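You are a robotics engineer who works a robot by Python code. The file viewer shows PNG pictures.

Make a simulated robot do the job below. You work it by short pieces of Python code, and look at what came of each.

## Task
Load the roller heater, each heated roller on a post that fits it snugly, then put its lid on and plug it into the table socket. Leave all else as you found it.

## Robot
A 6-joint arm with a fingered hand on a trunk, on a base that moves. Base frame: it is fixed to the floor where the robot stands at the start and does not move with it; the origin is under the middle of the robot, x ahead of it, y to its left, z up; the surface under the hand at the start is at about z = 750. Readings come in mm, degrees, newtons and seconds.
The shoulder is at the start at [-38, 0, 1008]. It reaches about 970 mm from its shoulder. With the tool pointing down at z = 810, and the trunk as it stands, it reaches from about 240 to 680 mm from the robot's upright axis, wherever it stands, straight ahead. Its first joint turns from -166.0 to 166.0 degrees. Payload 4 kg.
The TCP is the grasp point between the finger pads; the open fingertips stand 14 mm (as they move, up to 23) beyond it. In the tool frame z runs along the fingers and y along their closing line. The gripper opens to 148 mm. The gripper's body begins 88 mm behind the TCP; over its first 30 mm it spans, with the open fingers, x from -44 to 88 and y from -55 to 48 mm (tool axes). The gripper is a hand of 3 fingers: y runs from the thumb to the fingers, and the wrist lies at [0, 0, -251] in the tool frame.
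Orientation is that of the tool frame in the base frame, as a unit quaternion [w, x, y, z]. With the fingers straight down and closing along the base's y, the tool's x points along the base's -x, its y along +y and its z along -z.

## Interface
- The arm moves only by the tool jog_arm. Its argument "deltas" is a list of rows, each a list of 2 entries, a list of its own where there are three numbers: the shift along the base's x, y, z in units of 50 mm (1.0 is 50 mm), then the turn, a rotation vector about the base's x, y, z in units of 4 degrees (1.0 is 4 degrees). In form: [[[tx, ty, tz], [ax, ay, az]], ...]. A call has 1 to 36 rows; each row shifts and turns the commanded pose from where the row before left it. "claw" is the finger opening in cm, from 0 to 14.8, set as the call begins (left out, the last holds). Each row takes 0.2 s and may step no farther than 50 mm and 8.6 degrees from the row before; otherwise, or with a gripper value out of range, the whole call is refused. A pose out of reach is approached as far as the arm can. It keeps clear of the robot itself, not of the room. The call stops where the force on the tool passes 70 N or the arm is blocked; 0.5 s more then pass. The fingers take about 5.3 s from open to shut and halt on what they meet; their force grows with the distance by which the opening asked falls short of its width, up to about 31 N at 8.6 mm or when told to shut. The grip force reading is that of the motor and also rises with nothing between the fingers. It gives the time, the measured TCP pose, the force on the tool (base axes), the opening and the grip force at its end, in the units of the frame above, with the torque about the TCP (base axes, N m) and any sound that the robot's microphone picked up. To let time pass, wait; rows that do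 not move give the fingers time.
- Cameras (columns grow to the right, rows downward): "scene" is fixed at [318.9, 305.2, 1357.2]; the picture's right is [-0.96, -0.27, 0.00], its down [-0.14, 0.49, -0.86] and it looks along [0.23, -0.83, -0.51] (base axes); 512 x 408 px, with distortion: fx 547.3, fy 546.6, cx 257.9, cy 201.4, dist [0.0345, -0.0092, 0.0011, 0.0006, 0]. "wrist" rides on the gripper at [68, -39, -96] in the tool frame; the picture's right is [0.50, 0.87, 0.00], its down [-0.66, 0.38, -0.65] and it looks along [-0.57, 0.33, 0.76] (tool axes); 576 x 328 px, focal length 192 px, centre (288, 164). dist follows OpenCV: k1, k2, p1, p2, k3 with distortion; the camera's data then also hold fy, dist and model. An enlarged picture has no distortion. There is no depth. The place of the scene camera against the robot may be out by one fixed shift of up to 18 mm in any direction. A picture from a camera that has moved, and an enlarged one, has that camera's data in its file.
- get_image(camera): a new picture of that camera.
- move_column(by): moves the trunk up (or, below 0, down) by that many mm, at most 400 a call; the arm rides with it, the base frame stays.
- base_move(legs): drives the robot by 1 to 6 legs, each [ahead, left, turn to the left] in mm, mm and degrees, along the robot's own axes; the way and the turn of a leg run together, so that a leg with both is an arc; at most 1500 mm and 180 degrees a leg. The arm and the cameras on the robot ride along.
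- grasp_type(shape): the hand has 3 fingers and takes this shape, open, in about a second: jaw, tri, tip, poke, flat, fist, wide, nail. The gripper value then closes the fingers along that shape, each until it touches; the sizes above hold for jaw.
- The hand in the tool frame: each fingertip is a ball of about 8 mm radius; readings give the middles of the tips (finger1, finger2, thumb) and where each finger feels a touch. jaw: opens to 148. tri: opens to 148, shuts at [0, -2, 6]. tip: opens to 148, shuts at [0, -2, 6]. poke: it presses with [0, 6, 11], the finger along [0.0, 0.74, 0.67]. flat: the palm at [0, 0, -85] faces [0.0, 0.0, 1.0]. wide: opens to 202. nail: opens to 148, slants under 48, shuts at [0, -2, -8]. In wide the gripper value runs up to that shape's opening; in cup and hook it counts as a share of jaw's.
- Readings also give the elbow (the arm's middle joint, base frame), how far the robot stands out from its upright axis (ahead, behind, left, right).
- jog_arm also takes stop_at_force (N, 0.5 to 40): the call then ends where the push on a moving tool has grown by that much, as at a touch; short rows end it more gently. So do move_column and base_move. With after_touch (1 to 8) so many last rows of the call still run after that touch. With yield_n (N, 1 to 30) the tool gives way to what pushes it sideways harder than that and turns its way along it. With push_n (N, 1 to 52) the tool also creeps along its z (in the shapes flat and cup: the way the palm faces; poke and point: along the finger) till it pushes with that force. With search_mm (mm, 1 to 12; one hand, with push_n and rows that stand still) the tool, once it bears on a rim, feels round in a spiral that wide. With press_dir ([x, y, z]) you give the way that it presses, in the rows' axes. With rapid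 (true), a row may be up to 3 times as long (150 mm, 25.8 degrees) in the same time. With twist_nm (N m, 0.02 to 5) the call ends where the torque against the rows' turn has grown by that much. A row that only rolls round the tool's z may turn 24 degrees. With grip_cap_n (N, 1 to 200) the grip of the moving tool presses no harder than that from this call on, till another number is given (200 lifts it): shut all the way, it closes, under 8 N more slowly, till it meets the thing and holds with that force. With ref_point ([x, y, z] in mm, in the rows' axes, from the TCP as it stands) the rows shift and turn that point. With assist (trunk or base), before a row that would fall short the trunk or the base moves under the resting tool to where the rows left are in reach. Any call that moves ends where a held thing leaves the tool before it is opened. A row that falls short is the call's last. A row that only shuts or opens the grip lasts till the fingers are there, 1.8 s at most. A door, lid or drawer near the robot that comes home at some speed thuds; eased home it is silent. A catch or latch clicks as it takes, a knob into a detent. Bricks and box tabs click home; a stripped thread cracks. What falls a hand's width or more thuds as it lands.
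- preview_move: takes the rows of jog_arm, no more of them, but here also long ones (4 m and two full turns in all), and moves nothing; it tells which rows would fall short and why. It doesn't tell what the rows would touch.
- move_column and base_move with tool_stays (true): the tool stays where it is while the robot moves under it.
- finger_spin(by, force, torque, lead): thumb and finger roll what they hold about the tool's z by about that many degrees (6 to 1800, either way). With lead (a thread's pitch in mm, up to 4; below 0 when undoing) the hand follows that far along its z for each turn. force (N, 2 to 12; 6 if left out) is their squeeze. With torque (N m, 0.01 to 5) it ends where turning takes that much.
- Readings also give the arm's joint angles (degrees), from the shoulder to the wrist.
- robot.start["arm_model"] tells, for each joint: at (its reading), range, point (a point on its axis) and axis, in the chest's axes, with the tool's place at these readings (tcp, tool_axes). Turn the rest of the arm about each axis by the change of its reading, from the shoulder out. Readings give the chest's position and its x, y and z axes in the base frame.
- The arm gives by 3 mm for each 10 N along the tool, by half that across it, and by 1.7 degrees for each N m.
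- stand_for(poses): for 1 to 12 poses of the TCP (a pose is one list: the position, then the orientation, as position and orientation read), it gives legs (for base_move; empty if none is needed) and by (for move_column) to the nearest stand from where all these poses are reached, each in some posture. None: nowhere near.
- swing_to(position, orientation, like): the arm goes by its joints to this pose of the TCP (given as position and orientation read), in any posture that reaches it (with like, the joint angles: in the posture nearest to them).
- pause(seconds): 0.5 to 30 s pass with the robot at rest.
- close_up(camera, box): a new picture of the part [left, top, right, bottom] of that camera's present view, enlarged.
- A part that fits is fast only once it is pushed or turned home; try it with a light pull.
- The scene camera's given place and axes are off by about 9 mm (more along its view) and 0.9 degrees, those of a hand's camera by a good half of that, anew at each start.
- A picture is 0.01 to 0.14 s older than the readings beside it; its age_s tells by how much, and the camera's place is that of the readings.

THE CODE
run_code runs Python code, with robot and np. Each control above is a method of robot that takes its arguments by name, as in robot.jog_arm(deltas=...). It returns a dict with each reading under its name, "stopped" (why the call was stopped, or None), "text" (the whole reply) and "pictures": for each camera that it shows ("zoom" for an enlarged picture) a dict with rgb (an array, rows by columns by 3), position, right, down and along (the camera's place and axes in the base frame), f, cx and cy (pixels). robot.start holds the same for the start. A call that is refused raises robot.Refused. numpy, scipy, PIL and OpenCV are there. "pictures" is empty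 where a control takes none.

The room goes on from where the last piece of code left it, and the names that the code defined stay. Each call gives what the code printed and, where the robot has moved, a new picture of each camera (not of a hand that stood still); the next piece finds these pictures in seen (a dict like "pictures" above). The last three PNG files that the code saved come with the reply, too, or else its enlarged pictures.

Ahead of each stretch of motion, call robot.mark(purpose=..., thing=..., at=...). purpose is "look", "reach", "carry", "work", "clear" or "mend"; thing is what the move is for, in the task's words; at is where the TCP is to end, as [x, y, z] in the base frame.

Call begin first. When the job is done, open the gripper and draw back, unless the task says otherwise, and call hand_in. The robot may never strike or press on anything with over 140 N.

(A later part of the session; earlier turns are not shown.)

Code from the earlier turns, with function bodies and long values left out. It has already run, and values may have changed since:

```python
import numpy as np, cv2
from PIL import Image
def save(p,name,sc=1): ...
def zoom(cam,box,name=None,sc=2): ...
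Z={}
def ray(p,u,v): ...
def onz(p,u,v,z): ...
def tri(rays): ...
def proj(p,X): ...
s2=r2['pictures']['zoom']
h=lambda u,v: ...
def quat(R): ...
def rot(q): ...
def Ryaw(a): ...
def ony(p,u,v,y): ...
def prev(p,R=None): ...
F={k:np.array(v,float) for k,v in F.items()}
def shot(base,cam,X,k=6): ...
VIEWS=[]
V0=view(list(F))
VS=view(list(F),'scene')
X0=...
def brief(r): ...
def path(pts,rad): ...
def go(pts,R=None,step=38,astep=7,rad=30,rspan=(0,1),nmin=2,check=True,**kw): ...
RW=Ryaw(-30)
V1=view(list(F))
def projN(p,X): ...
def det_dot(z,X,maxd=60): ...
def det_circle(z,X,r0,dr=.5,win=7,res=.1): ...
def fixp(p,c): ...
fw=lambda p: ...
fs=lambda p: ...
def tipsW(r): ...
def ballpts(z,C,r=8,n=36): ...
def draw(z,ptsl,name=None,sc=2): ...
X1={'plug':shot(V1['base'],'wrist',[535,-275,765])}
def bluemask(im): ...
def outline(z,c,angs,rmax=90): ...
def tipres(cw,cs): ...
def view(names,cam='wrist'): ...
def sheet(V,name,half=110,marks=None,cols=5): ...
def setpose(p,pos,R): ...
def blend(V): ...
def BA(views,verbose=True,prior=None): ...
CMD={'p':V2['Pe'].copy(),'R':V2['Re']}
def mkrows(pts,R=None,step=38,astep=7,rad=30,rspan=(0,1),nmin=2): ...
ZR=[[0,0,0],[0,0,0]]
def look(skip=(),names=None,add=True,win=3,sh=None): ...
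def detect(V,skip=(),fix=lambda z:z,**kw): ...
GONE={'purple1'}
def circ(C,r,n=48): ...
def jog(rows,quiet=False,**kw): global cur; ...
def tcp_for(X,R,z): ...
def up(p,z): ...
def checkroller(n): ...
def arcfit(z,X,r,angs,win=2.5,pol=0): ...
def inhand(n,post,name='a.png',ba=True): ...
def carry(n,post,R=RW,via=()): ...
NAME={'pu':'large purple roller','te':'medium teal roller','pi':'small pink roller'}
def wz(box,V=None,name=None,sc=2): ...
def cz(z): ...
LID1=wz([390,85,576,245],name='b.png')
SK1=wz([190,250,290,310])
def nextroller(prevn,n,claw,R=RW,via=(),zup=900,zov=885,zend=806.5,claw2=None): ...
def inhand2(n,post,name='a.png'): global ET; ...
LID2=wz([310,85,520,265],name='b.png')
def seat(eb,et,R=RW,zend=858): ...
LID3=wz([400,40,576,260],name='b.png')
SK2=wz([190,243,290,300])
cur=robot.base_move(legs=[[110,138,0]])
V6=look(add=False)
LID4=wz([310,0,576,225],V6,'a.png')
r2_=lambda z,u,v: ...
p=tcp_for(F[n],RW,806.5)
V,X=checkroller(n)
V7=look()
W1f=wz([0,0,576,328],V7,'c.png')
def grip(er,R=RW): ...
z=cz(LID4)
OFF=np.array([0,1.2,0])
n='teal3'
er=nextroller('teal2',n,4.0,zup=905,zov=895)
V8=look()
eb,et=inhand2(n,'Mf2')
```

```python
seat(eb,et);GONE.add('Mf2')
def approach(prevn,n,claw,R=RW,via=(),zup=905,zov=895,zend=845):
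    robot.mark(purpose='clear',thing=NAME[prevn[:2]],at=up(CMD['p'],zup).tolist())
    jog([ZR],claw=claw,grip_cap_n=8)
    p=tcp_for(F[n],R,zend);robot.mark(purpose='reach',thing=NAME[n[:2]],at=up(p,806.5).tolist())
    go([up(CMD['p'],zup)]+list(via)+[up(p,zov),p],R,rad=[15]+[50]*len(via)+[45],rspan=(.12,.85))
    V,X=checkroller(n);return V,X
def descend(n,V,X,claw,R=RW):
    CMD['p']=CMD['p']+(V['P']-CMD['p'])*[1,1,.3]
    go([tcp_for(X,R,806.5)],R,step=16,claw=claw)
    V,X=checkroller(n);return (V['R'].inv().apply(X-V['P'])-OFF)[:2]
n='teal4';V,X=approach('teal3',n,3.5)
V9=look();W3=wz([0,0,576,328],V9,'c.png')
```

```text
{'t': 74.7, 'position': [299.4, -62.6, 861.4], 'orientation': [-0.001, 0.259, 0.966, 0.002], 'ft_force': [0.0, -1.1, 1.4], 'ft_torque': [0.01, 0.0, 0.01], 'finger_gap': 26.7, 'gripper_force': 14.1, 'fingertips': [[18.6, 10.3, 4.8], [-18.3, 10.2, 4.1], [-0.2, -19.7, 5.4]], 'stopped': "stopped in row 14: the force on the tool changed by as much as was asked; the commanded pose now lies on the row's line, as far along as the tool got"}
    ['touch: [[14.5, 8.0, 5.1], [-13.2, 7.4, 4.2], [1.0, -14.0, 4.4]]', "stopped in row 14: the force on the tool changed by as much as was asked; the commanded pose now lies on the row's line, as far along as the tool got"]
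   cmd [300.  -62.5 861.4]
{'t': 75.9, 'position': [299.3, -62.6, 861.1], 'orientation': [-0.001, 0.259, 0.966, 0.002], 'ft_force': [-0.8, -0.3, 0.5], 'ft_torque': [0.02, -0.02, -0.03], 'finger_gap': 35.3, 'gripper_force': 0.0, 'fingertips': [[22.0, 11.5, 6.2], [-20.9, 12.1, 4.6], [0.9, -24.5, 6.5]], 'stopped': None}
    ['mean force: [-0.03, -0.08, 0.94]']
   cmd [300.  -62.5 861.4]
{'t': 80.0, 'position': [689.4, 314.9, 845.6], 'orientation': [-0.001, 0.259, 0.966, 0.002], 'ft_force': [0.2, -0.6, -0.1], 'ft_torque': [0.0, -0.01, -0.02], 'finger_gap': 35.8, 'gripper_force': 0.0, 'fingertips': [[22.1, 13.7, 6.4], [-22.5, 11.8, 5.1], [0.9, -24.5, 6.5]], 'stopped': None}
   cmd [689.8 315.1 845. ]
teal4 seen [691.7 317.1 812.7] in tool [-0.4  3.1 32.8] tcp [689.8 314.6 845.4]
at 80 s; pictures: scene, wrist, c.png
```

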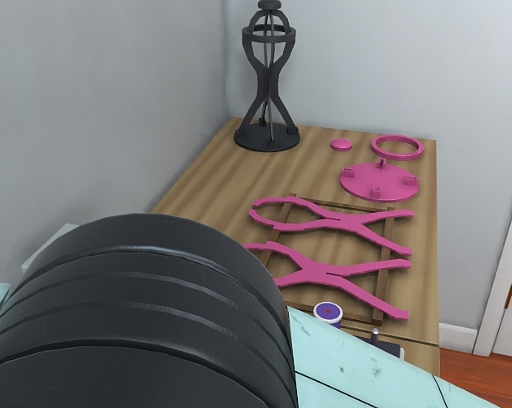

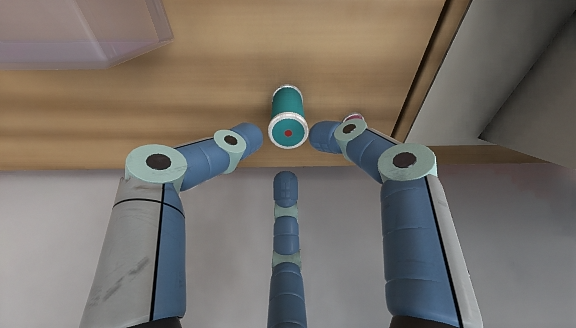

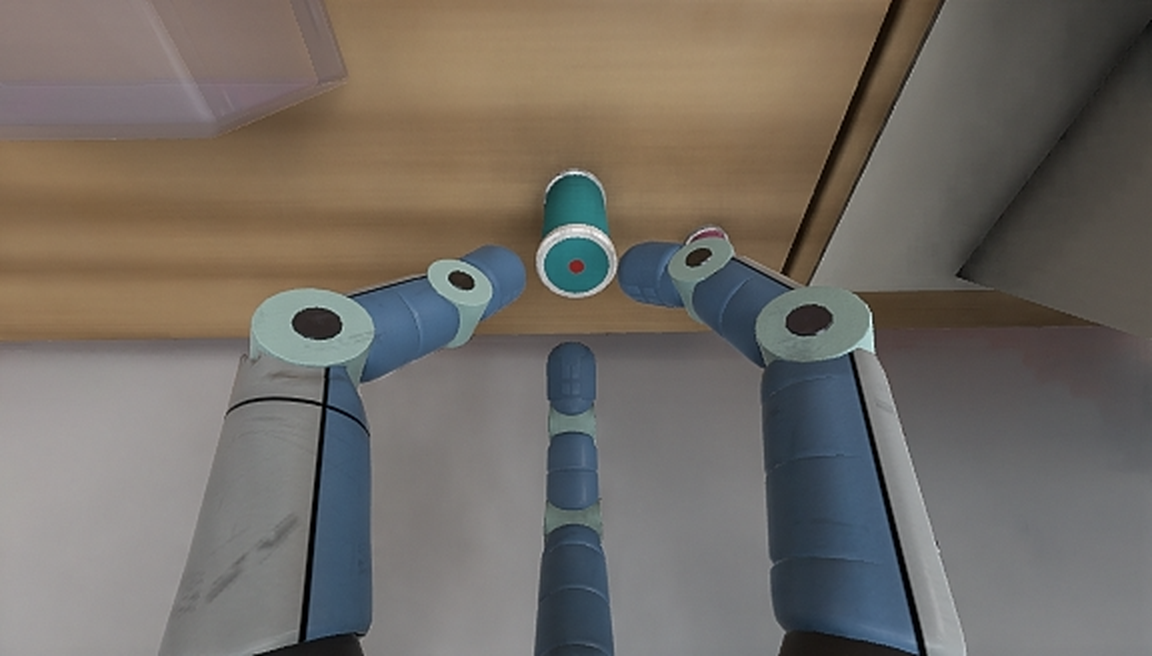

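```python
print(cur['elbow'],cur['joint angles'])
er=descend(n,V,X,4.3);assert np.linalg.norm(er)<4
V10=look();W4=wz([0,0,576,328],V10,'c.png')
grip(er)
carry(n,'Mb1')
eb,et=inhand2(n,'Mb1')
```

```text
[376.6, 219.0, 1214.7] [-16.6, 40.3, 0.0, 65.2, -3.3, 64.0, -42.0]
{'t': 81.1, 'position': [691.7, 315.8, 807.0], 'orientation': [-0.001, 0.259, 0.966, 0.001], 'ft_force': [-0.5, -0.1, -0.6], 'ft_torque': [0.01, 0.02, 0.03], 'finger_gap': 44.9, 'gripper_force': 0.1, 'fingertips': [[26.2, 15.4, 6.5], [-26.2, 13.3, 6.0], [0.5, -30.0, 5.9]], 'stopped': None}
   cmd [691.1 316.1 806.5]
teal4 seen [692.5 317.6 812.7] in tool [-0.3  1.4 -6. ] tcp [691.6 316.5 806.7]
{'t': 82.6, 'position': [691.9, 316.0, 807.1], 'orientation': [-0.001, 0.259, 0.966, 0.002], 'ft_force': [0.3, 0.4, -0.7], 'ft_torque': [0.0, 0.02, -0.03], 'finger_gap': 28.7, 'gripper_force': 5.2, 'fingertips': [[18.1, 9.9, 6.1], [-17.9, 9.9, 4.5], [0.1, -21.8, 5.4]], 'stopped': None}
    ['mean force: [0.13, -0.07, 0.12]', 'touch: [[13.0, 6.2, 6.2], [-13.1, 8.1, 4.9], [0.7, -16.1, 4.7]]']
   cmd [691.1 316.1 806.5]
{'t': 87.4, 'position': [366.5, -179.4, 914.1], 'orientation': [-0.001, 0.259, 0.966, 0.002], 'ft_force': [-0.3, -0.1, 0.1], 'ft_torque': [0.01, 0.03, 0.03], 'finger_gap': 28.3, 'gripper_force': 13.8, 'fingertips': [[17.7, 10.3, 5.6], [-17.9, 9.9, 4.5], [-0.2, -21.6, 4.6]], 'stopped': None}
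    ['touch: [[13.5, 6.9, 5.2], [-12.8, 8.5, 5.2], [1.0, -16.6, 4.8]]']
   cmd [ 365.2 -179.3  915. ]
marks 6 tcp [ 366.4 -179.7  914.8] top [ 367.7 -180.1  921.3] [ 367.  -180.1  922. ] bottom [ 368.1 -179.2  859.3] 8.7 post [ 365.7 -178.2  852.4] -> err [ 2.3 -0.9] [ 1.9 -1.8]
at 87 s; pictures: scene, wrist, c.png, a.png
```

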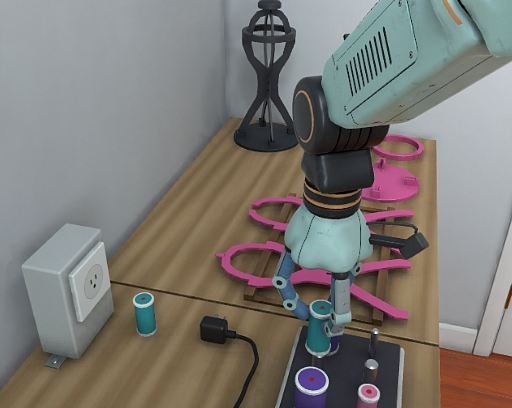

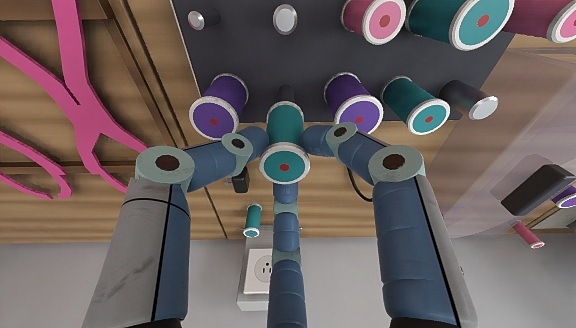

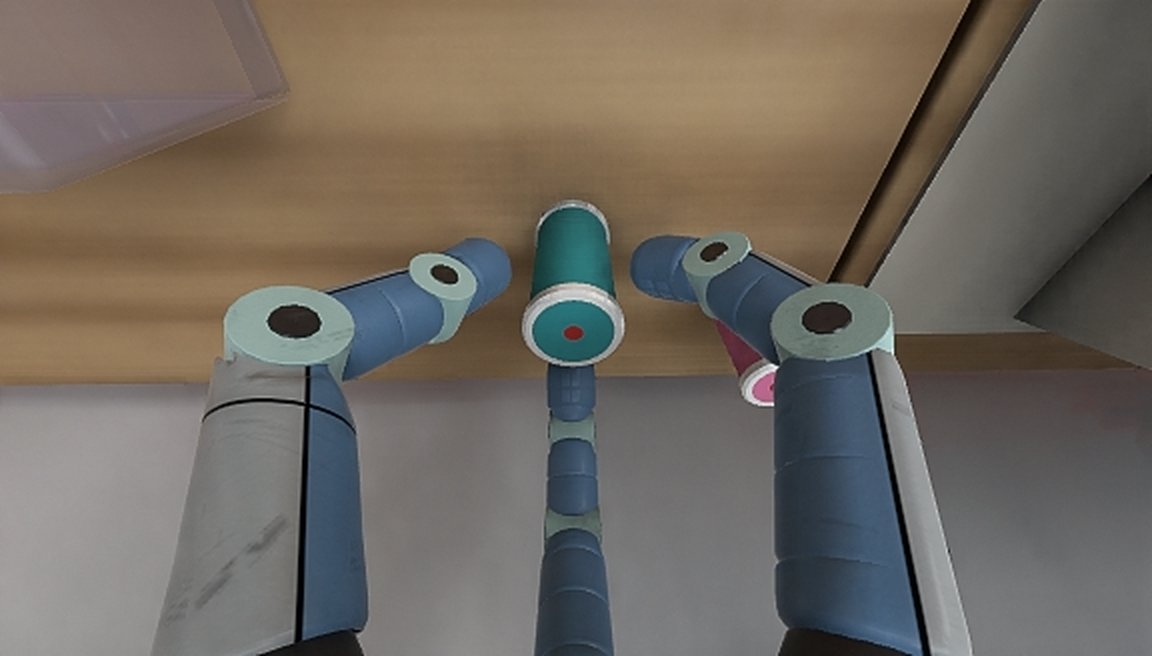

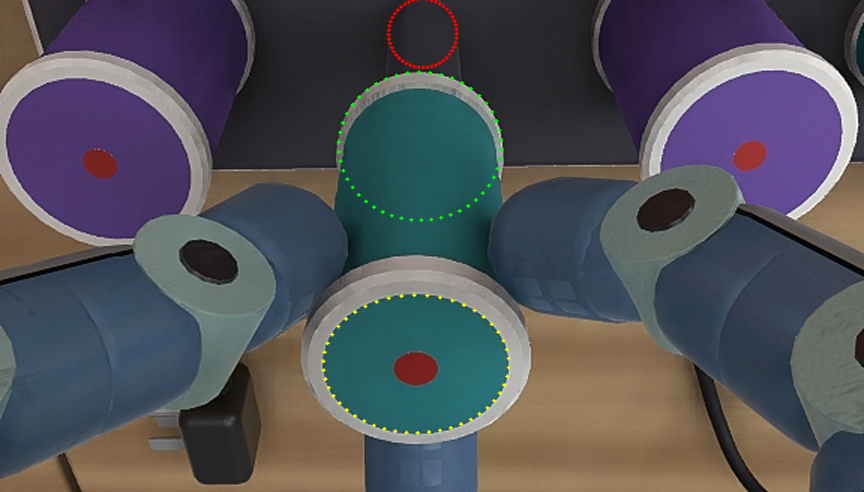

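```python
print('pink3',onz(cz(W4),775/2,387/2,812.6),F['pink3'])
seat(eb-[.3,0,0],et-[.3,0,0]);GONE.add('Mb1')
RP=Ryaw(30);OFF=np.array([-1.2,-.2,0]);CMD['p']=CMD['p']+[.8,0,0]
n='pink3';V,X=approach('teal4',n,3.6,R=RP,zup=905,zov=890,zend=842)
print(cur['elbow'],cur['joint angles'])
V11=look();W5=wz([0,0,576,328],V11,'c.png')
```

```text
pink3 [717.6 389.1 812.6] [718.2 388.  812.4]
{'t': 90.9, 'position': [364.3, -177.7, 860.5], 'orientation': [-0.001, 0.259, 0.966, 0.002], 'ft_force': [1.3, -0.7, 1.5], 'ft_torque': [0.01, 0.0, 0.04], 'finger_gap': 28.3, 'gripper_force': 13.7, 'fingertips': [[17.7, 10.3, 5.6], [-17.9, 9.9, 4.5], [-0.2, -21.6, 4.6]], 'stopped': "stopped in row 14: the force on the tool changed by as much as was asked; the commanded pose now lies on the row's line, as far along as the tool got"}
    ['touch: [[13.2, 6.7, 5.3], [-13.4, 7.4, 4.9], [1.3, -15.4, 4.7]]', "stopped in row 14: the force on the tool changed by as much as was asked; the commanded pose now lies on the row's line, as far along as the tool got"]
   cmd [ 363.4 -177.8  860.5]
{'t': 91.6, 'position': [362.8, -177.8, 860.2], 'orientation': [-0.001, 0.259, 0.966, 0.002], 'ft_force': [0.0, 0.2, 0.2], 'ft_torque': [0.02, 0.0, 0.01], 'finger_gap': 33.6, 'gripper_force': 0.1, 'fingertips': [[20.4, 10.8, 5.2], [-19.7, 11.3, 5.0], [-0.5, -23.5, 4.9]], 'stopped': None}
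    ['mean force: [0.12, 0.05, 1.57]']
   cmd [ 364.2 -177.8  860.5]
{'t': 96.4, 'position': [716.6, 388.2, 843.2], 'orientation': [-0.003, -0.257, 0.966, -0.001], 'ft_force': [0.0, -0.2, -0.6], 'ft_torque': [0.01, 0.02, -0.01], 'finger_gap': 36.0, 'gripper_force': 0.0, 'fingertips': [[22.3, 13.7, 5.9], [-22.0, 12.7, 6.5], [0.3, -26.5, 6.0]], 'stopped': None}
   cmd [717.  387.6 842. ]
pink3 seen [717.5 389.2 812.4] in tool [-1.3  0.9 31.2] tcp [716.9 387.9 843.6]
[403.1, 256.7, 1149.0] [-22.1, 51.7, 0.0, 43.6, -4.5, 74.8, -96.8]
at 96 s; pictures: scene, wrist, c.png
```

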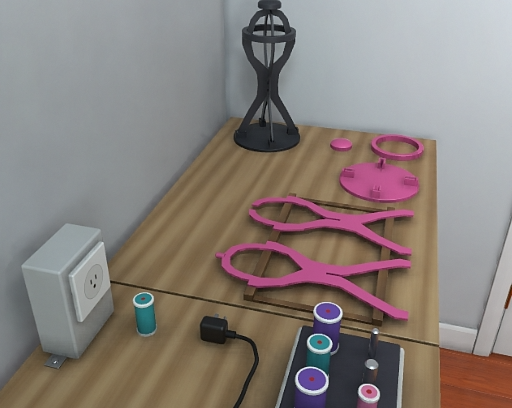

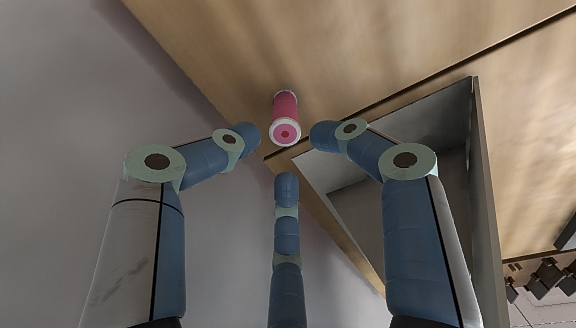

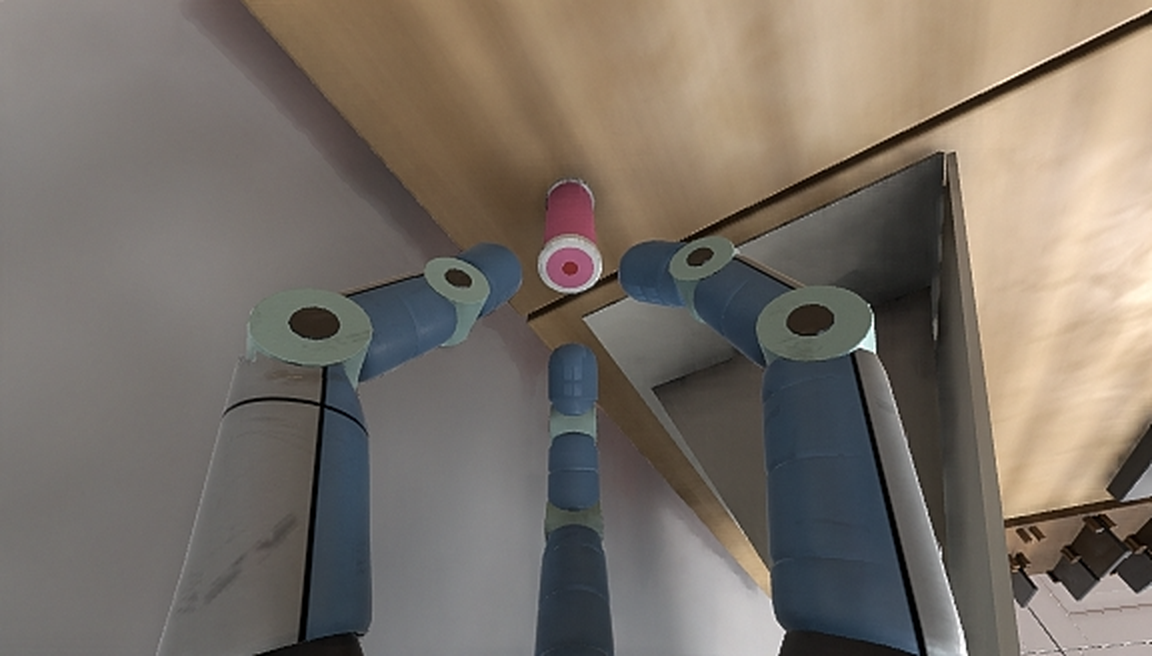

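```python
z=cz(W5);print(onz(z,583/2,318/2,751),onz(z,945/2,153/2,751))
for uv in [(947,300),(955,480),(968,650)]:print(ony(z,uv[0]/2,uv[1]/2,457))
Q=zoom('wrist',[420,200,576,328],'a.png',1.5)
```

```text
[749.1 457.7 751. ] [555.9 458.2 751. ]
[606.1 457.  831.4]
[639.7 457.  887.5]
[658.6 457.  920.6]
at 96 s; pictures: a.png
```

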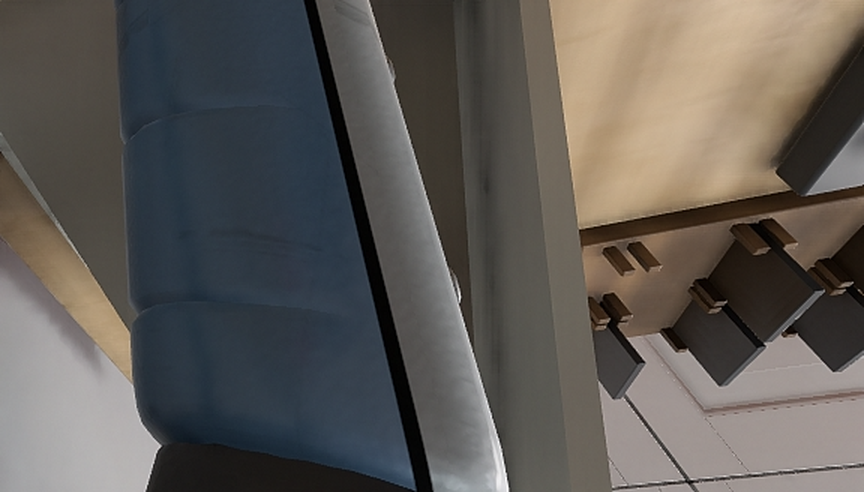

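```python
er=descend(n,V,X,3.6,R=RP);assert np.linalg.norm(er)<4
grip(er,RP)
carry(n,'S1',R=RP)
eb,et=inhand2(n,'S1')
save(shot(fs(VS['base']),'scene',F['S1']+[0,0,20],5),'b.png',1.5)
```

```text
{'t': 97.4, 'position': [716.5, 388.4, 806.0], 'orientation': [-0.003, -0.257, 0.966, -0.001], 'ft_force': [-0.5, -0.4, -0.8], 'ft_torque': [-0.02, 0.01, 0.02], 'finger_gap': 36.0, 'gripper_force': 0.1, 'fingertips': [[22.3, 13.7, 5.9], [-22.0, 12.7, 6.5], [0.3, -26.5, 6.0]], 'stopped': None}
   cmd [716.3 388.7 806.5]
pink3 seen [715.  387.8 812.4] in tool [ 1.3  0.3 -6.3] tcp [716.3 388.1 806.1]
{'t': 98.8, 'position': [714.5, 388.6, 807.5], 'orientation': [-0.002, -0.258, 0.966, -0.002], 'ft_force': [-0.6, 0.2, -0.3], 'ft_torque': [0.0, -0.02, 0.02], 'finger_gap': 18.8, 'gripper_force': 5.8, 'fingertips': [[13.8, 7.7, 6.4], [-16.1, 9.4, 6.4], [-0.1, -18.1, 5.7]], 'stopped': None}
    ['mean force: [0.12, 0.04, 0.22]', 'touch: [[9.3, 6.5, 6.3], [-10.6, 7.2, 5.9], [0.0, -11.5, 6.0]]']
   cmd [714.3 388.1 806.5]
Traceback (most recent call last):
  File "code33", line 4, in <module>
    carry(n,'S1',R=RP)
    ~~~~~^^^^^^^^^^^^^
  File "code19", line 24, in carry
    go([up(CMD['p'],936)]+list(via)+[up(q,936),q],R,rad=[50]+[60]*len(via)+[18],grip_cap_n=14,rspan=(.15,.9))
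    ~~^^^^^^^^^^^^^^^^^^^^^^^^^^^^^^^^^^^^^^^^^^^^^^^^^^^^^^^^^^^^^^^^^^^^^^^^^^^^^^^^^^^^^^^^^^^^^^^^^^^^^^^
  File "code8", line 39, in go
    if not t.startswith('every row'): raise RuntimeError(t)
                                      ^^^^^^^^^^^^^^^^^^^^^
RuntimeError: would fall short: row 22, 23, 24, 25 (row 22: joint 6 at its end (1 is at the shoulder); short by 26.0 mm and 0.0 degrees; another posture of the arm reaches the last pose; with assist the robot looks for a place from which the rows are in reach)
fingertips at the last pose, as now bent (base frame): [[284.0, -237.0, 909.0], [309.0, -221.0, 909.0], [308.0, -252.0, 909.0]]
at 99 s; pictures: scene, wrist, 390_zoom.png
```

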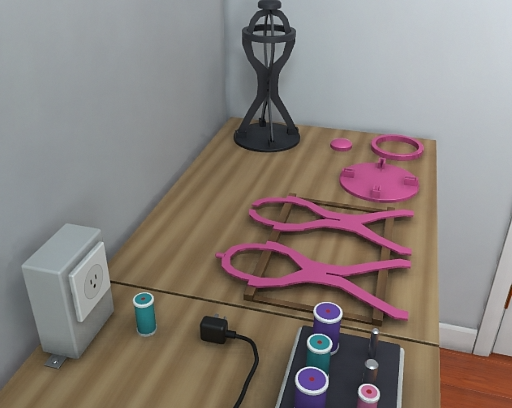

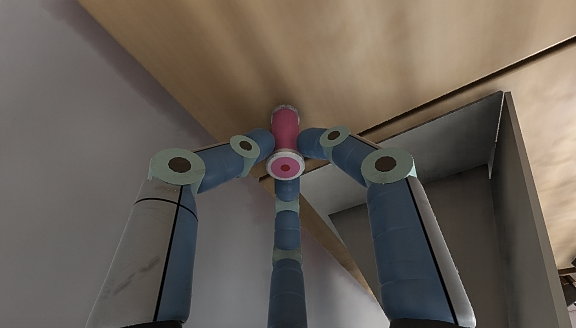

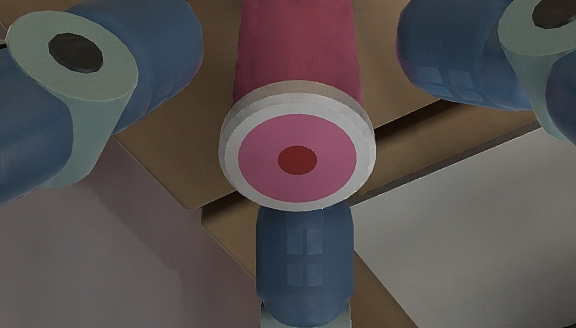

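```python
RZ=Ryaw(0)
carry(n,'S1',R=RZ)
eb,et=inhand2(n,'S1')
HS=shot(fs(VS['base']),'scene',F['S1']+[0,0,20],5)
draw(HS,[projN(fs(HS),circ(F['S1']+eb,12)),projN(fs(HS),circ(F['S1']+et,9))],'b.png',1.5);
```

```text
{'t': 104.5, 'position': [300.4, -239.1, 914.9], 'orientation': [-0.003, -0.001, 1.0, 0.001], 'ft_force': [1.1, 0.4, 0.5], 'ft_torque': [-0.02, -0.03, 0.03], 'finger_gap': 19.3, 'gripper_force': 9.6, 'fingertips': [[14.4, 8.1, 5.3], [-16.1, 9.4, 6.4], [-0.1, -18.1, 5.7]], 'stopped': None}
    ['touch: [[9.0, 5.9, 5.1], [-11.3, 7.1, 5.3], [0.2, -11.4, 5.5]]']
   cmd [ 300.5 -236.1  915. ]
marks 1 tcp [ 300.1 -239.1  915.5] top [ 301.7 -238.3  922. ] [ 303.  -237.6  920.5] bottom [ 300.3 -238.1  860. ] 8.8 post [ 301.7 -236.3  852.4] -> err [-1.4 -1.8] [ 0. -2.]
at 104 s; pictures: scene, wrist, a.png, b.png
```

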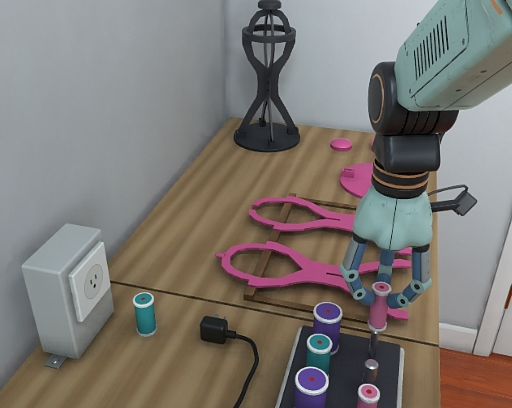

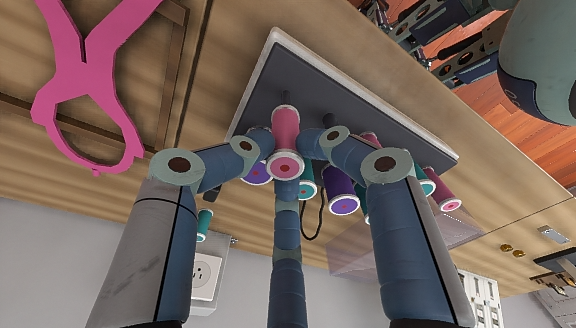

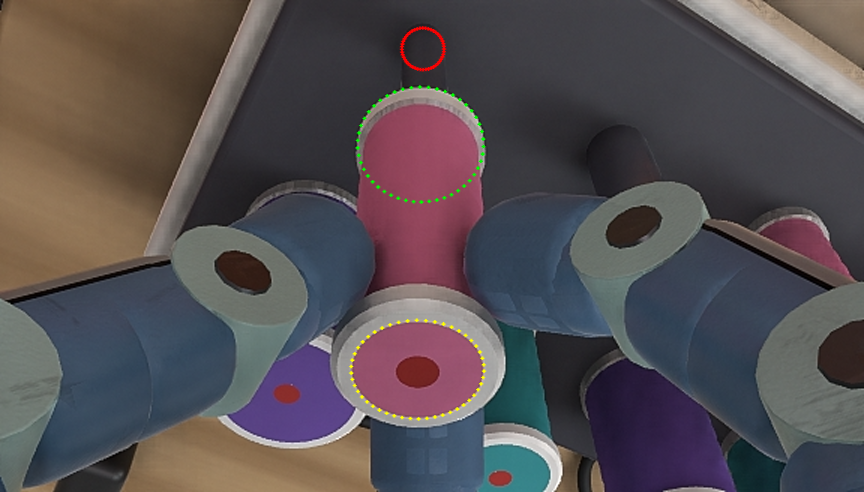

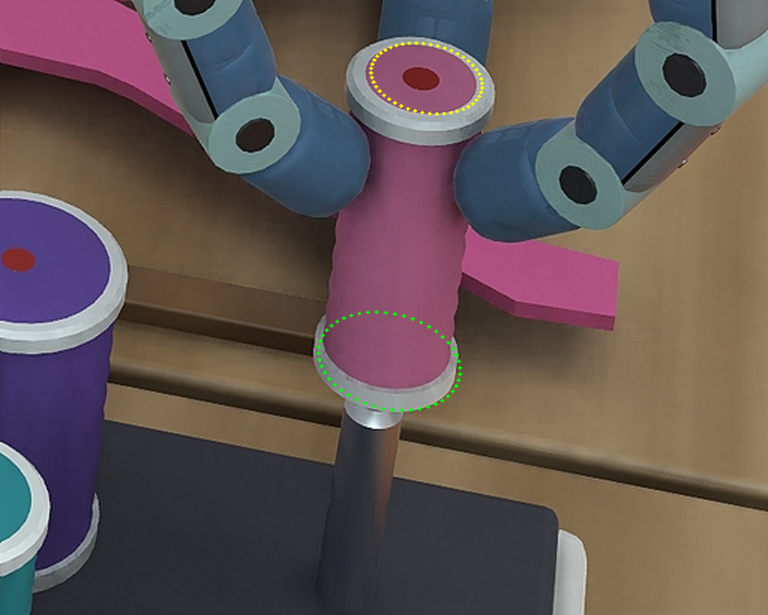

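```python
seat(np.array([-.8,-1.5,0]),np.array([1.1,-1.4,0]),R=RZ);GONE.add('S1')
X0['sock']['V']=V0;X0['plug']['V']=V0;X1['plug']['V']=V1
def blobs(z,X,rad=70,thr=90):
    g=z['rgb'].astype(float).mean(2);m=(g<thr).astype(np.uint8);n,lab,st,c=cv2.connectedComponentsWithStats(m);uv=proj(z,X)
    return [(c[i].round(1).tolist(),int(st[i,4])) for i in range(1,n) if 15<st[i,4]<1500 and np.linalg.norm(c[i]-uv)<rad]
SV=[cz(X0['sock']),fs(X0['ssock']),cz(SK1),cz(SK2)]
for z in SV: print(blobs(z,[700,-220,853]))
Image.fromarray(np.vstack([np.hstack([SV[0]['rgb'],SV[2]['rgb']]),np.hstack([SV[3]['rgb'],np.pad(SV[1]['rgb'][40:368],((0,0),(0,64),(0,0)))])])).save('a.png')
```

```text
{'t': 107.9, 'position': [299.6, -237.2, 862.4], 'orientation': [-0.003, -0.001, 1.0, 0.001], 'ft_force': [0.3, 0.2, 2.5], 'ft_torque': [0.0, -0.01, -0.03], 'finger_gap': 18.6, 'gripper_force': 12.6, 'fingertips': [[14.4, 8.1, 5.3], [-15.7, 9.2, 5.0], [0.0, -16.3, 5.6]], 'stopped': "stopped in row 14: the force on the tool changed by as much as was asked; the commanded pose now lies on the row's line, as far along as the tool got"}
    ['touch: [[8.5, 5.7, 5.8], [-10.9, 7.5, 4.2], [0.9, -10.5, 6.2]]', "stopped in row 14: the force on the tool changed by as much as was asked; the commanded pose now lies on the row's line, as far along as the tool got"]
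   cmd [ 300.2 -234.7  862.4]
[([298.3, 137.3], 119), ([281.3, 159.9], 93), ([307.0, 165.7], 90)]
[([255.2, 158.3], 167), ([227.9, 190.9], 171), ([248.9, 213.6], 224)]
[([302.6, 144.6], 175), ([282.3, 177.3], 136), ([313.5, 177.0], 133)]
[([278.6, 124.9], 225), ([290.8, 160.5], 183), ([253.9, 161.6], 184)]
at 108 s; pictures: scene, wrist, a.png
```

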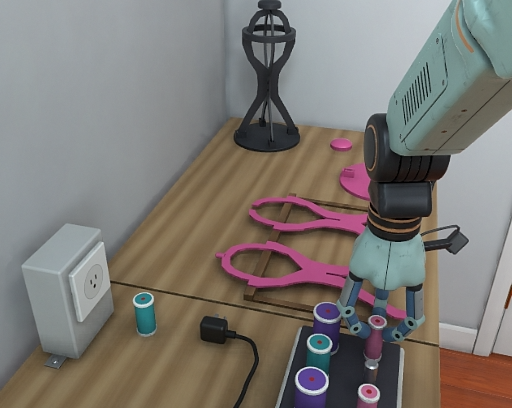

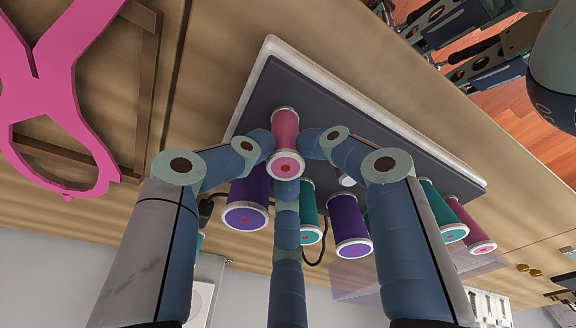

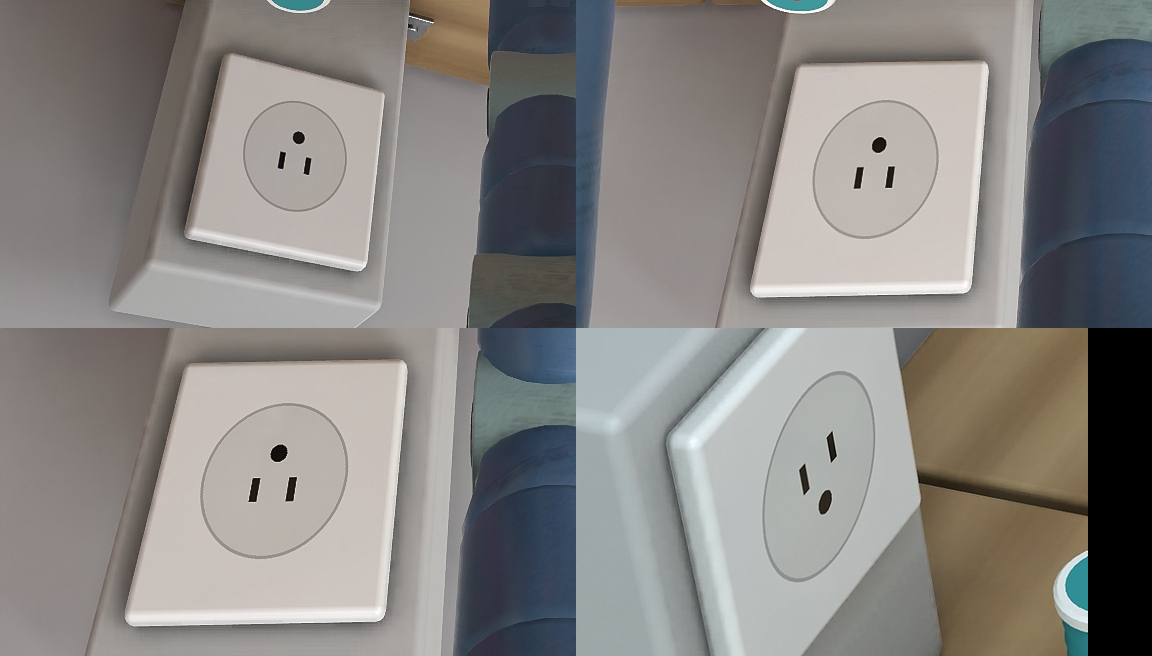

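```python
obs={'g':[(298.3,137.3),(248.9,213.6),(302.6,144.6),(278.6,124.9)],'r':[(281.3,159.9),(255.2,158.3),(282.3,177.3),(253.9,161.6)],'l':[(307,165.7),(227.9,190.9),(313.5,177),(290.8,160.5)]}
SO={}
for k,o in obs.items():
    SO[k],e=tri([ray(z,*uv) for z,uv in zip(SV,o)]);print(k,SO[k].round(2).tolist(),np.round(e,2))
def onx(p,u,v,x):
    o,d=ray(p,u,v); return o+d*(x-o[0])/d[0]
for a,b,c in [((225,53),(222,63),(185,35)),((385,93),(413,60),(408,31)),((184,238),(174,297),(125,298)),((365,272),(395,293),(385,293))]:
    print('plate',tri([ray(SV[0],*a),ray(SV[2],*b),ray(SV[3],*c)])[0])
z=fs(s2);zc=fw(setpose(dict(Z['c']),V0['Pe'],V0['Re']))
print('box top front right',tri([ray(z,199,48),ray(SV[0],150,266)]),'left',tri([ray(z,121,138),ray(SV[0],381,303)]))
print(F['teal1'])
```

```text
g [699.41, -220.39, 847.56] [0.  0.1 0.  0.1]
r [699.44, -226.73, 859.49] [0.  0.1 0.1 0. ]
l [699.46, -214.07, 859.47] [0.  0.1 0.1 0.1]
plate [ 703.  -262.1  813.4]
plate [ 702.7 -178.   813.5]
plate [ 705.1 -261.9  897.8]
plate [ 704.4 -177.9  897.9]
box top front right (array([ 710.1, -272.4,  909.9]), [0.43653440696821294, 0.4365344069680698]) left (array([ 708.2, -167.2,  907.9]), [0.035669616092600255, 0.03566961609251462])
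[ 641.3 -250.   812.4]
at 108 s; pictures: none, as the robot has not moved
```

```python
OFF=np.array([-.3,.8,0]);CMD['p']=CMD['p']+[-.4,-2,0]
n='teal1';er=nextroller('pink3',n,4.4,R=RP,zup=905,zov=890);assert np.linalg.norm(er)<5
V12=look();W6=wz([0,0,576,328],V12,'c.png')
grip(er,RP)
GONE.add(n);q=tcp_for(F['Mf1'],RW,915);robot.mark(purpose='carry',thing=NAME['te'],at=up(q,861).tolist())
go([up(CMD['p'],936),up(q,936),q],RW,rad=[60,18],grip_cap_n=14,rspan=(.33,.93))
eb,et=inhand2(n,'Mf1')
HS=shot(fs(VS['base']),'scene',F['Mf1']+[0,0,20],5)
draw(HS,[projN(fs(HS),circ(F['Mf1']+eb,15.5)),projN(fs(HS),circ(F['Mf1']+et,12.5))],'b.png',1.5);
```

```text
{'t': 112.6, 'position': [642.3, -248.8, 804.0], 'orientation': [-0.001, -0.257, 0.966, -0.002], 'ft_force': [-0.4, 1.4, -0.5], 'ft_torque': [-0.02, 0.01, 0.0], 'finger_gap': 42.8, 'gripper_force': 0.1, 'fingertips': [[25.6, 14.2, 5.9], [-26.1, 15.3, 5.8], [0.0, -29.8, 5.8]], 'stopped': None}
   cmd [ 641.4 -250.8  806.5]
teal1 seen [ 641.2 -249.1  812.4] in tool [ 0.5  0.7 -8. ] tcp [ 641.9 -249.4  804.5]
{'t': 114.1, 'position': [642.3, -248.9, 804.1], 'orientation': [-0.001, -0.257, 0.966, -0.002], 'ft_force': [-0.2, -0.4, 0.1], 'ft_torque': [0.02, -0.01, 0.0], 'finger_gap': 23.5, 'gripper_force': 5.7, 'fingertips': [[19.1, 11.5, 6.5], [-18.6, 11.0, 6.0], [-0.6, -18.3, 6.7]], 'stopped': None}
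    ['mean force: [0.02, -0.23, -0.02]', 'touch: [[14.1, 9.3, 5.8], [-13.3, 9.5, 5.5], [0.0, -11.8, 6.1]]']
   cmd [ 641.4 -250.8  806.5]
{'t': 117.9, 'position': [301.4, -178.2, 912.7], 'orientation': [-0.003, 0.259, 0.966, -0.001], 'ft_force': [0.4, 0.3, -0.6], 'ft_torque': [0.03, -0.02, -0.03], 'finger_gap': 24.2, 'gripper_force': 10.0, 'fingertips': [[19.1, 11.5, 6.5], [-17.9, 10.6, 4.8], [0.1, -16.7, 6.4]], 'stopped': None}
    ['touch: [[14.5, 8.7, 4.3], [-12.9, 10.1, 4.9], [-0.2, -12.2, 5.7]]']
   cmd [ 301.  -178.8  915. ]
marks 2 tcp [ 301.3 -177.9  913.3] top [ 305.2 -174.1  919.8] [ 304.1 -174.1  921. ] bottom [ 303.8 -175.   857.8] 8.4 post [ 301.7 -178.2  852.4] -> err [2.1 3.3] [3.5 4.2]
at 118 s; pictures: scene, wrist, c.png, a.png, b.png
```

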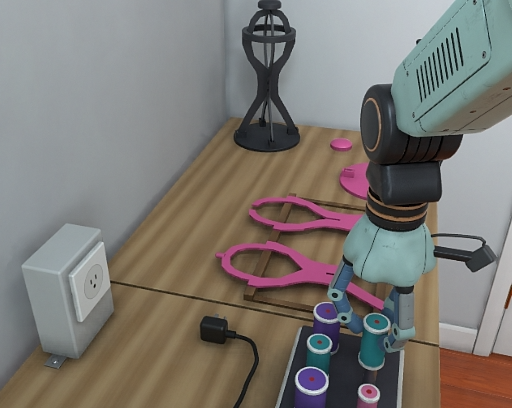

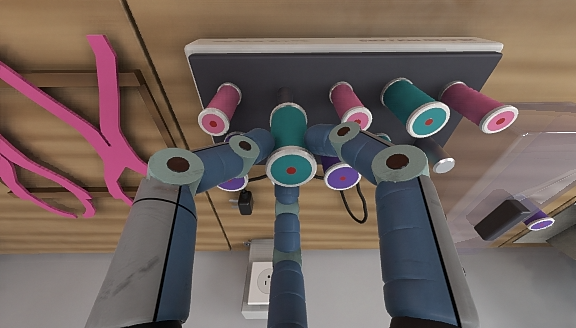

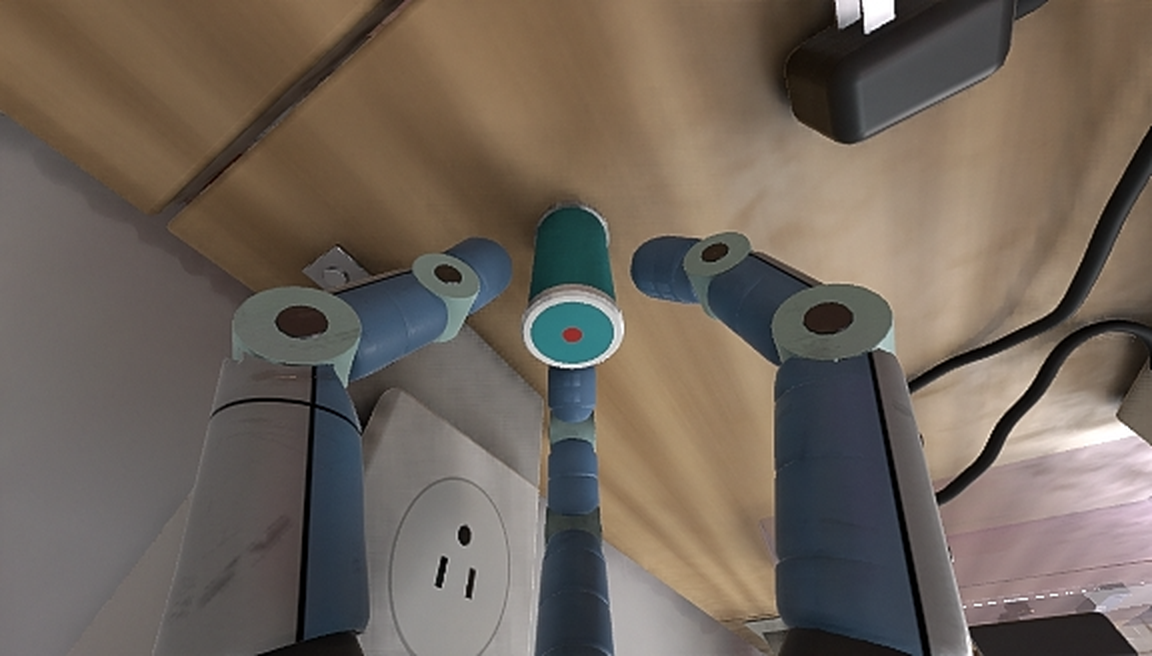

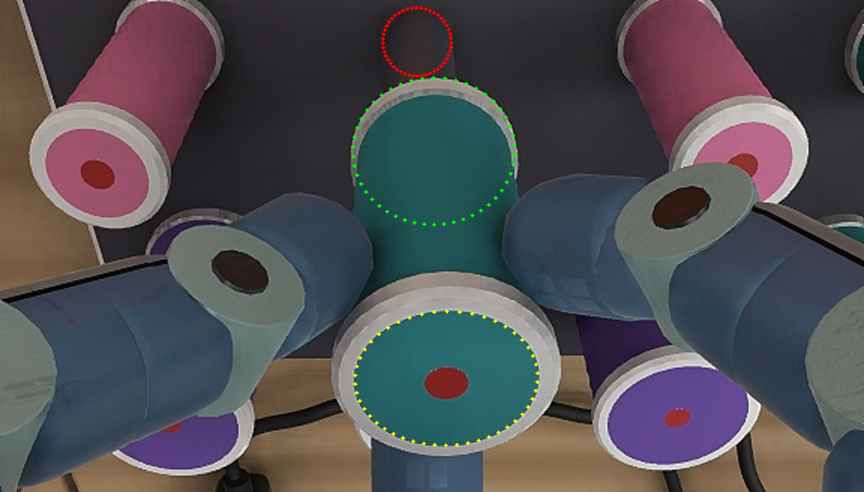

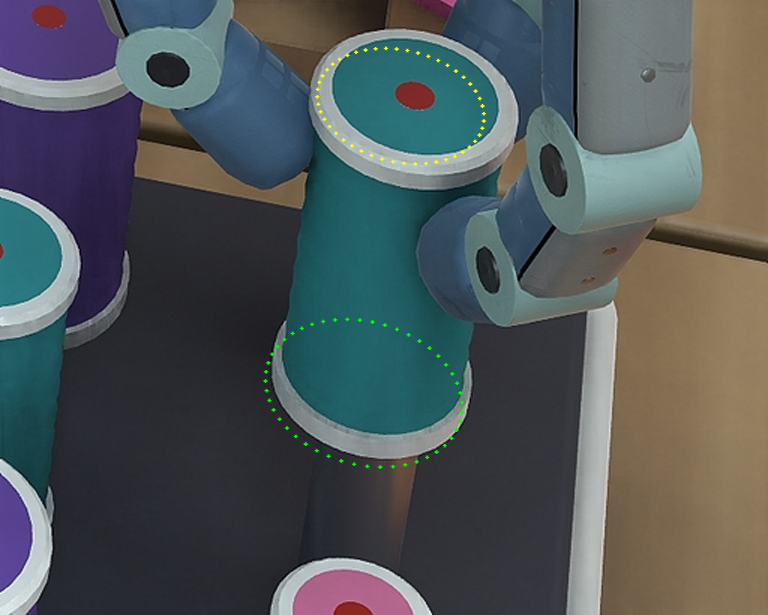

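```python
seat(np.array([.9,3.2,0]),np.array([1.4,4.1,0]),zend=857);GONE.add('Mf1')
OFF=np.array([0,-.7,0]);CMD['p']=CMD['p']+[0,.5,-1.3]
n='purple3';V,X=approach('teal1',n,3.5,zup=905,zov=898,zend=852)
print(cur['elbow'])
V13=look();W7=wz([0,0,576,328],V13,'c.png')
```

```text
{'t': 121.4, 'position': [298.9, -182.2, 859.2], 'orientation': [-0.003, 0.259, 0.966, -0.001], 'ft_force': [-0.6, 0.4, 1.0], 'ft_torque': [0.0, -0.01, -0.04], 'finger_gap': 25.1, 'gripper_force': 12.2, 'fingertips': [[17.7, 11.1, 5.3], [-17.9, 10.6, 4.8], [0.1, -16.7, 6.4]], 'stopped': "stopped in row 15: the force on the tool changed by as much as was asked; the commanded pose now lies on the row's line, as far along as the tool got"}
    ['touch: [[13.8, 9.1, 4.6], [-13.3, 10.2, 5.1], [0.2, -11.9, 4.8]]', "stopped in row 15: the force on the tool changed by as much as was asked; the commanded pose now lies on the row's line, as far along as the tool got"]
   cmd [ 299.8 -182.5  859.2]
{'t': 122.5, 'position': [298.9, -182.2, 859.0], 'orientation': [-0.003, 0.259, 0.966, -0.001], 'ft_force': [0.0, -0.2, 0.6], 'ft_torque': [0.02, 0.0, 0.0], 'finger_gap': 34.0, 'gripper_force': 0.1, 'fingertips': [[20.5, 13.4, 5.9], [-21.5, 13.2, 5.1], [0.2, -23.4, 5.6]], 'stopped': None}
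    ['mean force: [-0.3, 0.17, 0.73]', 'touch: [-, [-44.0, 25.5, -9.1], -]']
   cmd [ 299.8 -182.   857.9]
{'t': 126.8, 'position': [557.0, 309.0, 853.2], 'orientation': [-0.001, 0.26, 0.966, 0.001], 'ft_force': [0.6, 0.5, -0.4], 'ft_torque': [0.02, 0.0, -0.03], 'finger_gap': 34.5, 'gripper_force': 0.1, 'fingertips': [[22.3, 12.3, 5.7], [-21.1, 11.4, 5.7], [0.2, -26.1, 5.9]], 'stopped': None}
   cmd [555.6 308.6 852. ]
purple3 seen [556.2 307.6 812.4] in tool [ 0.1 -0.9 41.3] tcp [556.8 308.2 853.7]
[294.3, 197.5, 1306.6]
at 127 s; pictures: scene, wrist, c.png
```

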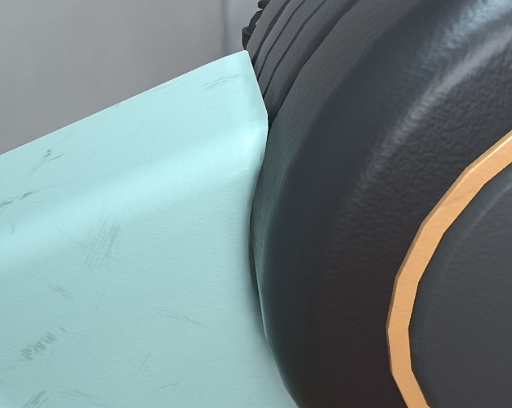

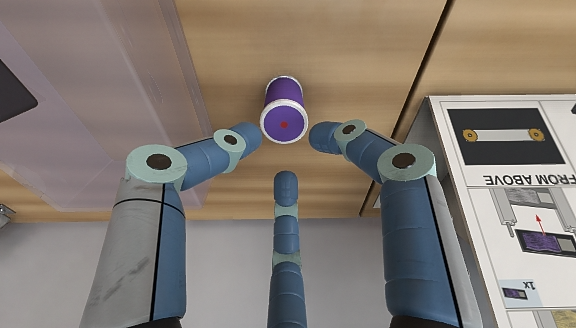

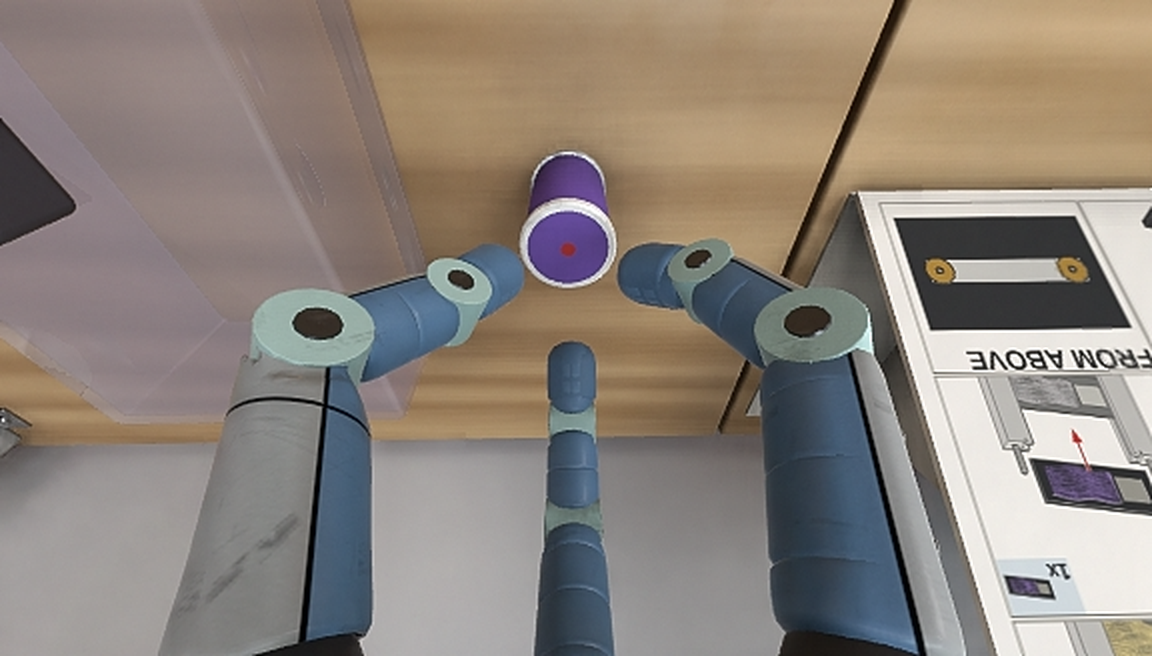

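```python
CMD['p']=V['P'].copy()
go([tcp_for(X,RW,806.5)],RW,step=13,claw=5.2)
V,X=checkroller(n);er=(V['R'].inv().apply(X-V['P'])-OFF)[:2];assert np.linalg.norm(er)<4
grip(er)
GONE.add(n);q=tcp_for(F['L3'],RW,915);robot.mark(purpose='carry',thing=NAME['pu'],at=up(q,861).tolist())
go([up(CMD['p'],936),up(q,936),q],RW,rad=[70,18],grip_cap_n=14)
Vl=look(add=False);Vl['Pe'],Vl['Re']=Vl['P'],Vl['R']
eb,et=inhand2(n,'L3')
LID5=wz([310,20,576,240],Vl,'b.png');HT4=wz([0,0,340,190],Vl,'c.png')
```

```text
{'t': 128.7, 'position': [554.9, 308.4, 806.4], 'orientation': [0.0, 0.26, 0.966, 0.001], 'ft_force': [-1.4, -0.5, 0.6], 'ft_torque': [-0.03, 0.01, 0.03], 'finger_gap': 51.0, 'gripper_force': 0.0, 'fingertips': [[28.7, 17.8, 6.2], [-28.9, 16.8, 5.5], [0.4, -33.5, 6.6]], 'stopped': None}
   cmd [556.5 308.3 806.5]
purple3 seen [556.  308.  812.4] in tool [-0.8  0.1 -5.9] tcp [555.3 308.3 806.5]
{'t': 130.0, 'position': [555.3, 308.3, 806.5], 'orientation': [0.0, 0.26, 0.966, 0.001], 'ft_force': [-0.5, 0.1, 1.0], 'ft_torque': [-0.02, -0.01, 0.0], 'finger_gap': 33.0, 'gripper_force': 7.9, 'fingertips': [[22.2, 12.5, 5.7], [-19.2, 10.6, 6.4], [0.5, -24.6, 5.9]], 'stopped': None}
    ['mean force: [-0.04, 0.04, 0.24]', 'touch: [[17.6, 7.8, 6.2], [-13.7, 9.1, 5.8], [1.1, -19.3, 6.1]]']
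   cmd [556.5 308.3 806.5]
{'t': 133.5, 'position': [365.8, -4.1, 915.1], 'orientation': [-0.001, 0.26, 0.966, 0.002], 'ft_force': [0.2, 0.2, -0.5], 'ft_torque': [0.03, 0.0, 0.03], 'finger_gap': 33.0, 'gripper_force': 10.3, 'fingertips': [[22.2, 12.5, 5.7], [-19.5, 10.8, 5.2], [0.7, -24.0, 5.4]], 'stopped': None}
    ['touch: [[17.2, 7.8, 6.6], [-14.0, 9.0, 5.6], [0.1, -19.1, 5.7]]']
   cmd [366.1  -3.5 915. ]
marks 0 tcp [364.9  -3.9 914.5] top [365.   -3.5 921. ] [364.3  -3.5 921.8] bottom [365.3  -3.2 859. ] 8.8 post [365.8  -4.1 852.4] -> err [-0.5  0.9] [-0.8  0.6]
at 134 s; pictures: scene, wrist, a.png, b.png, c.png
```

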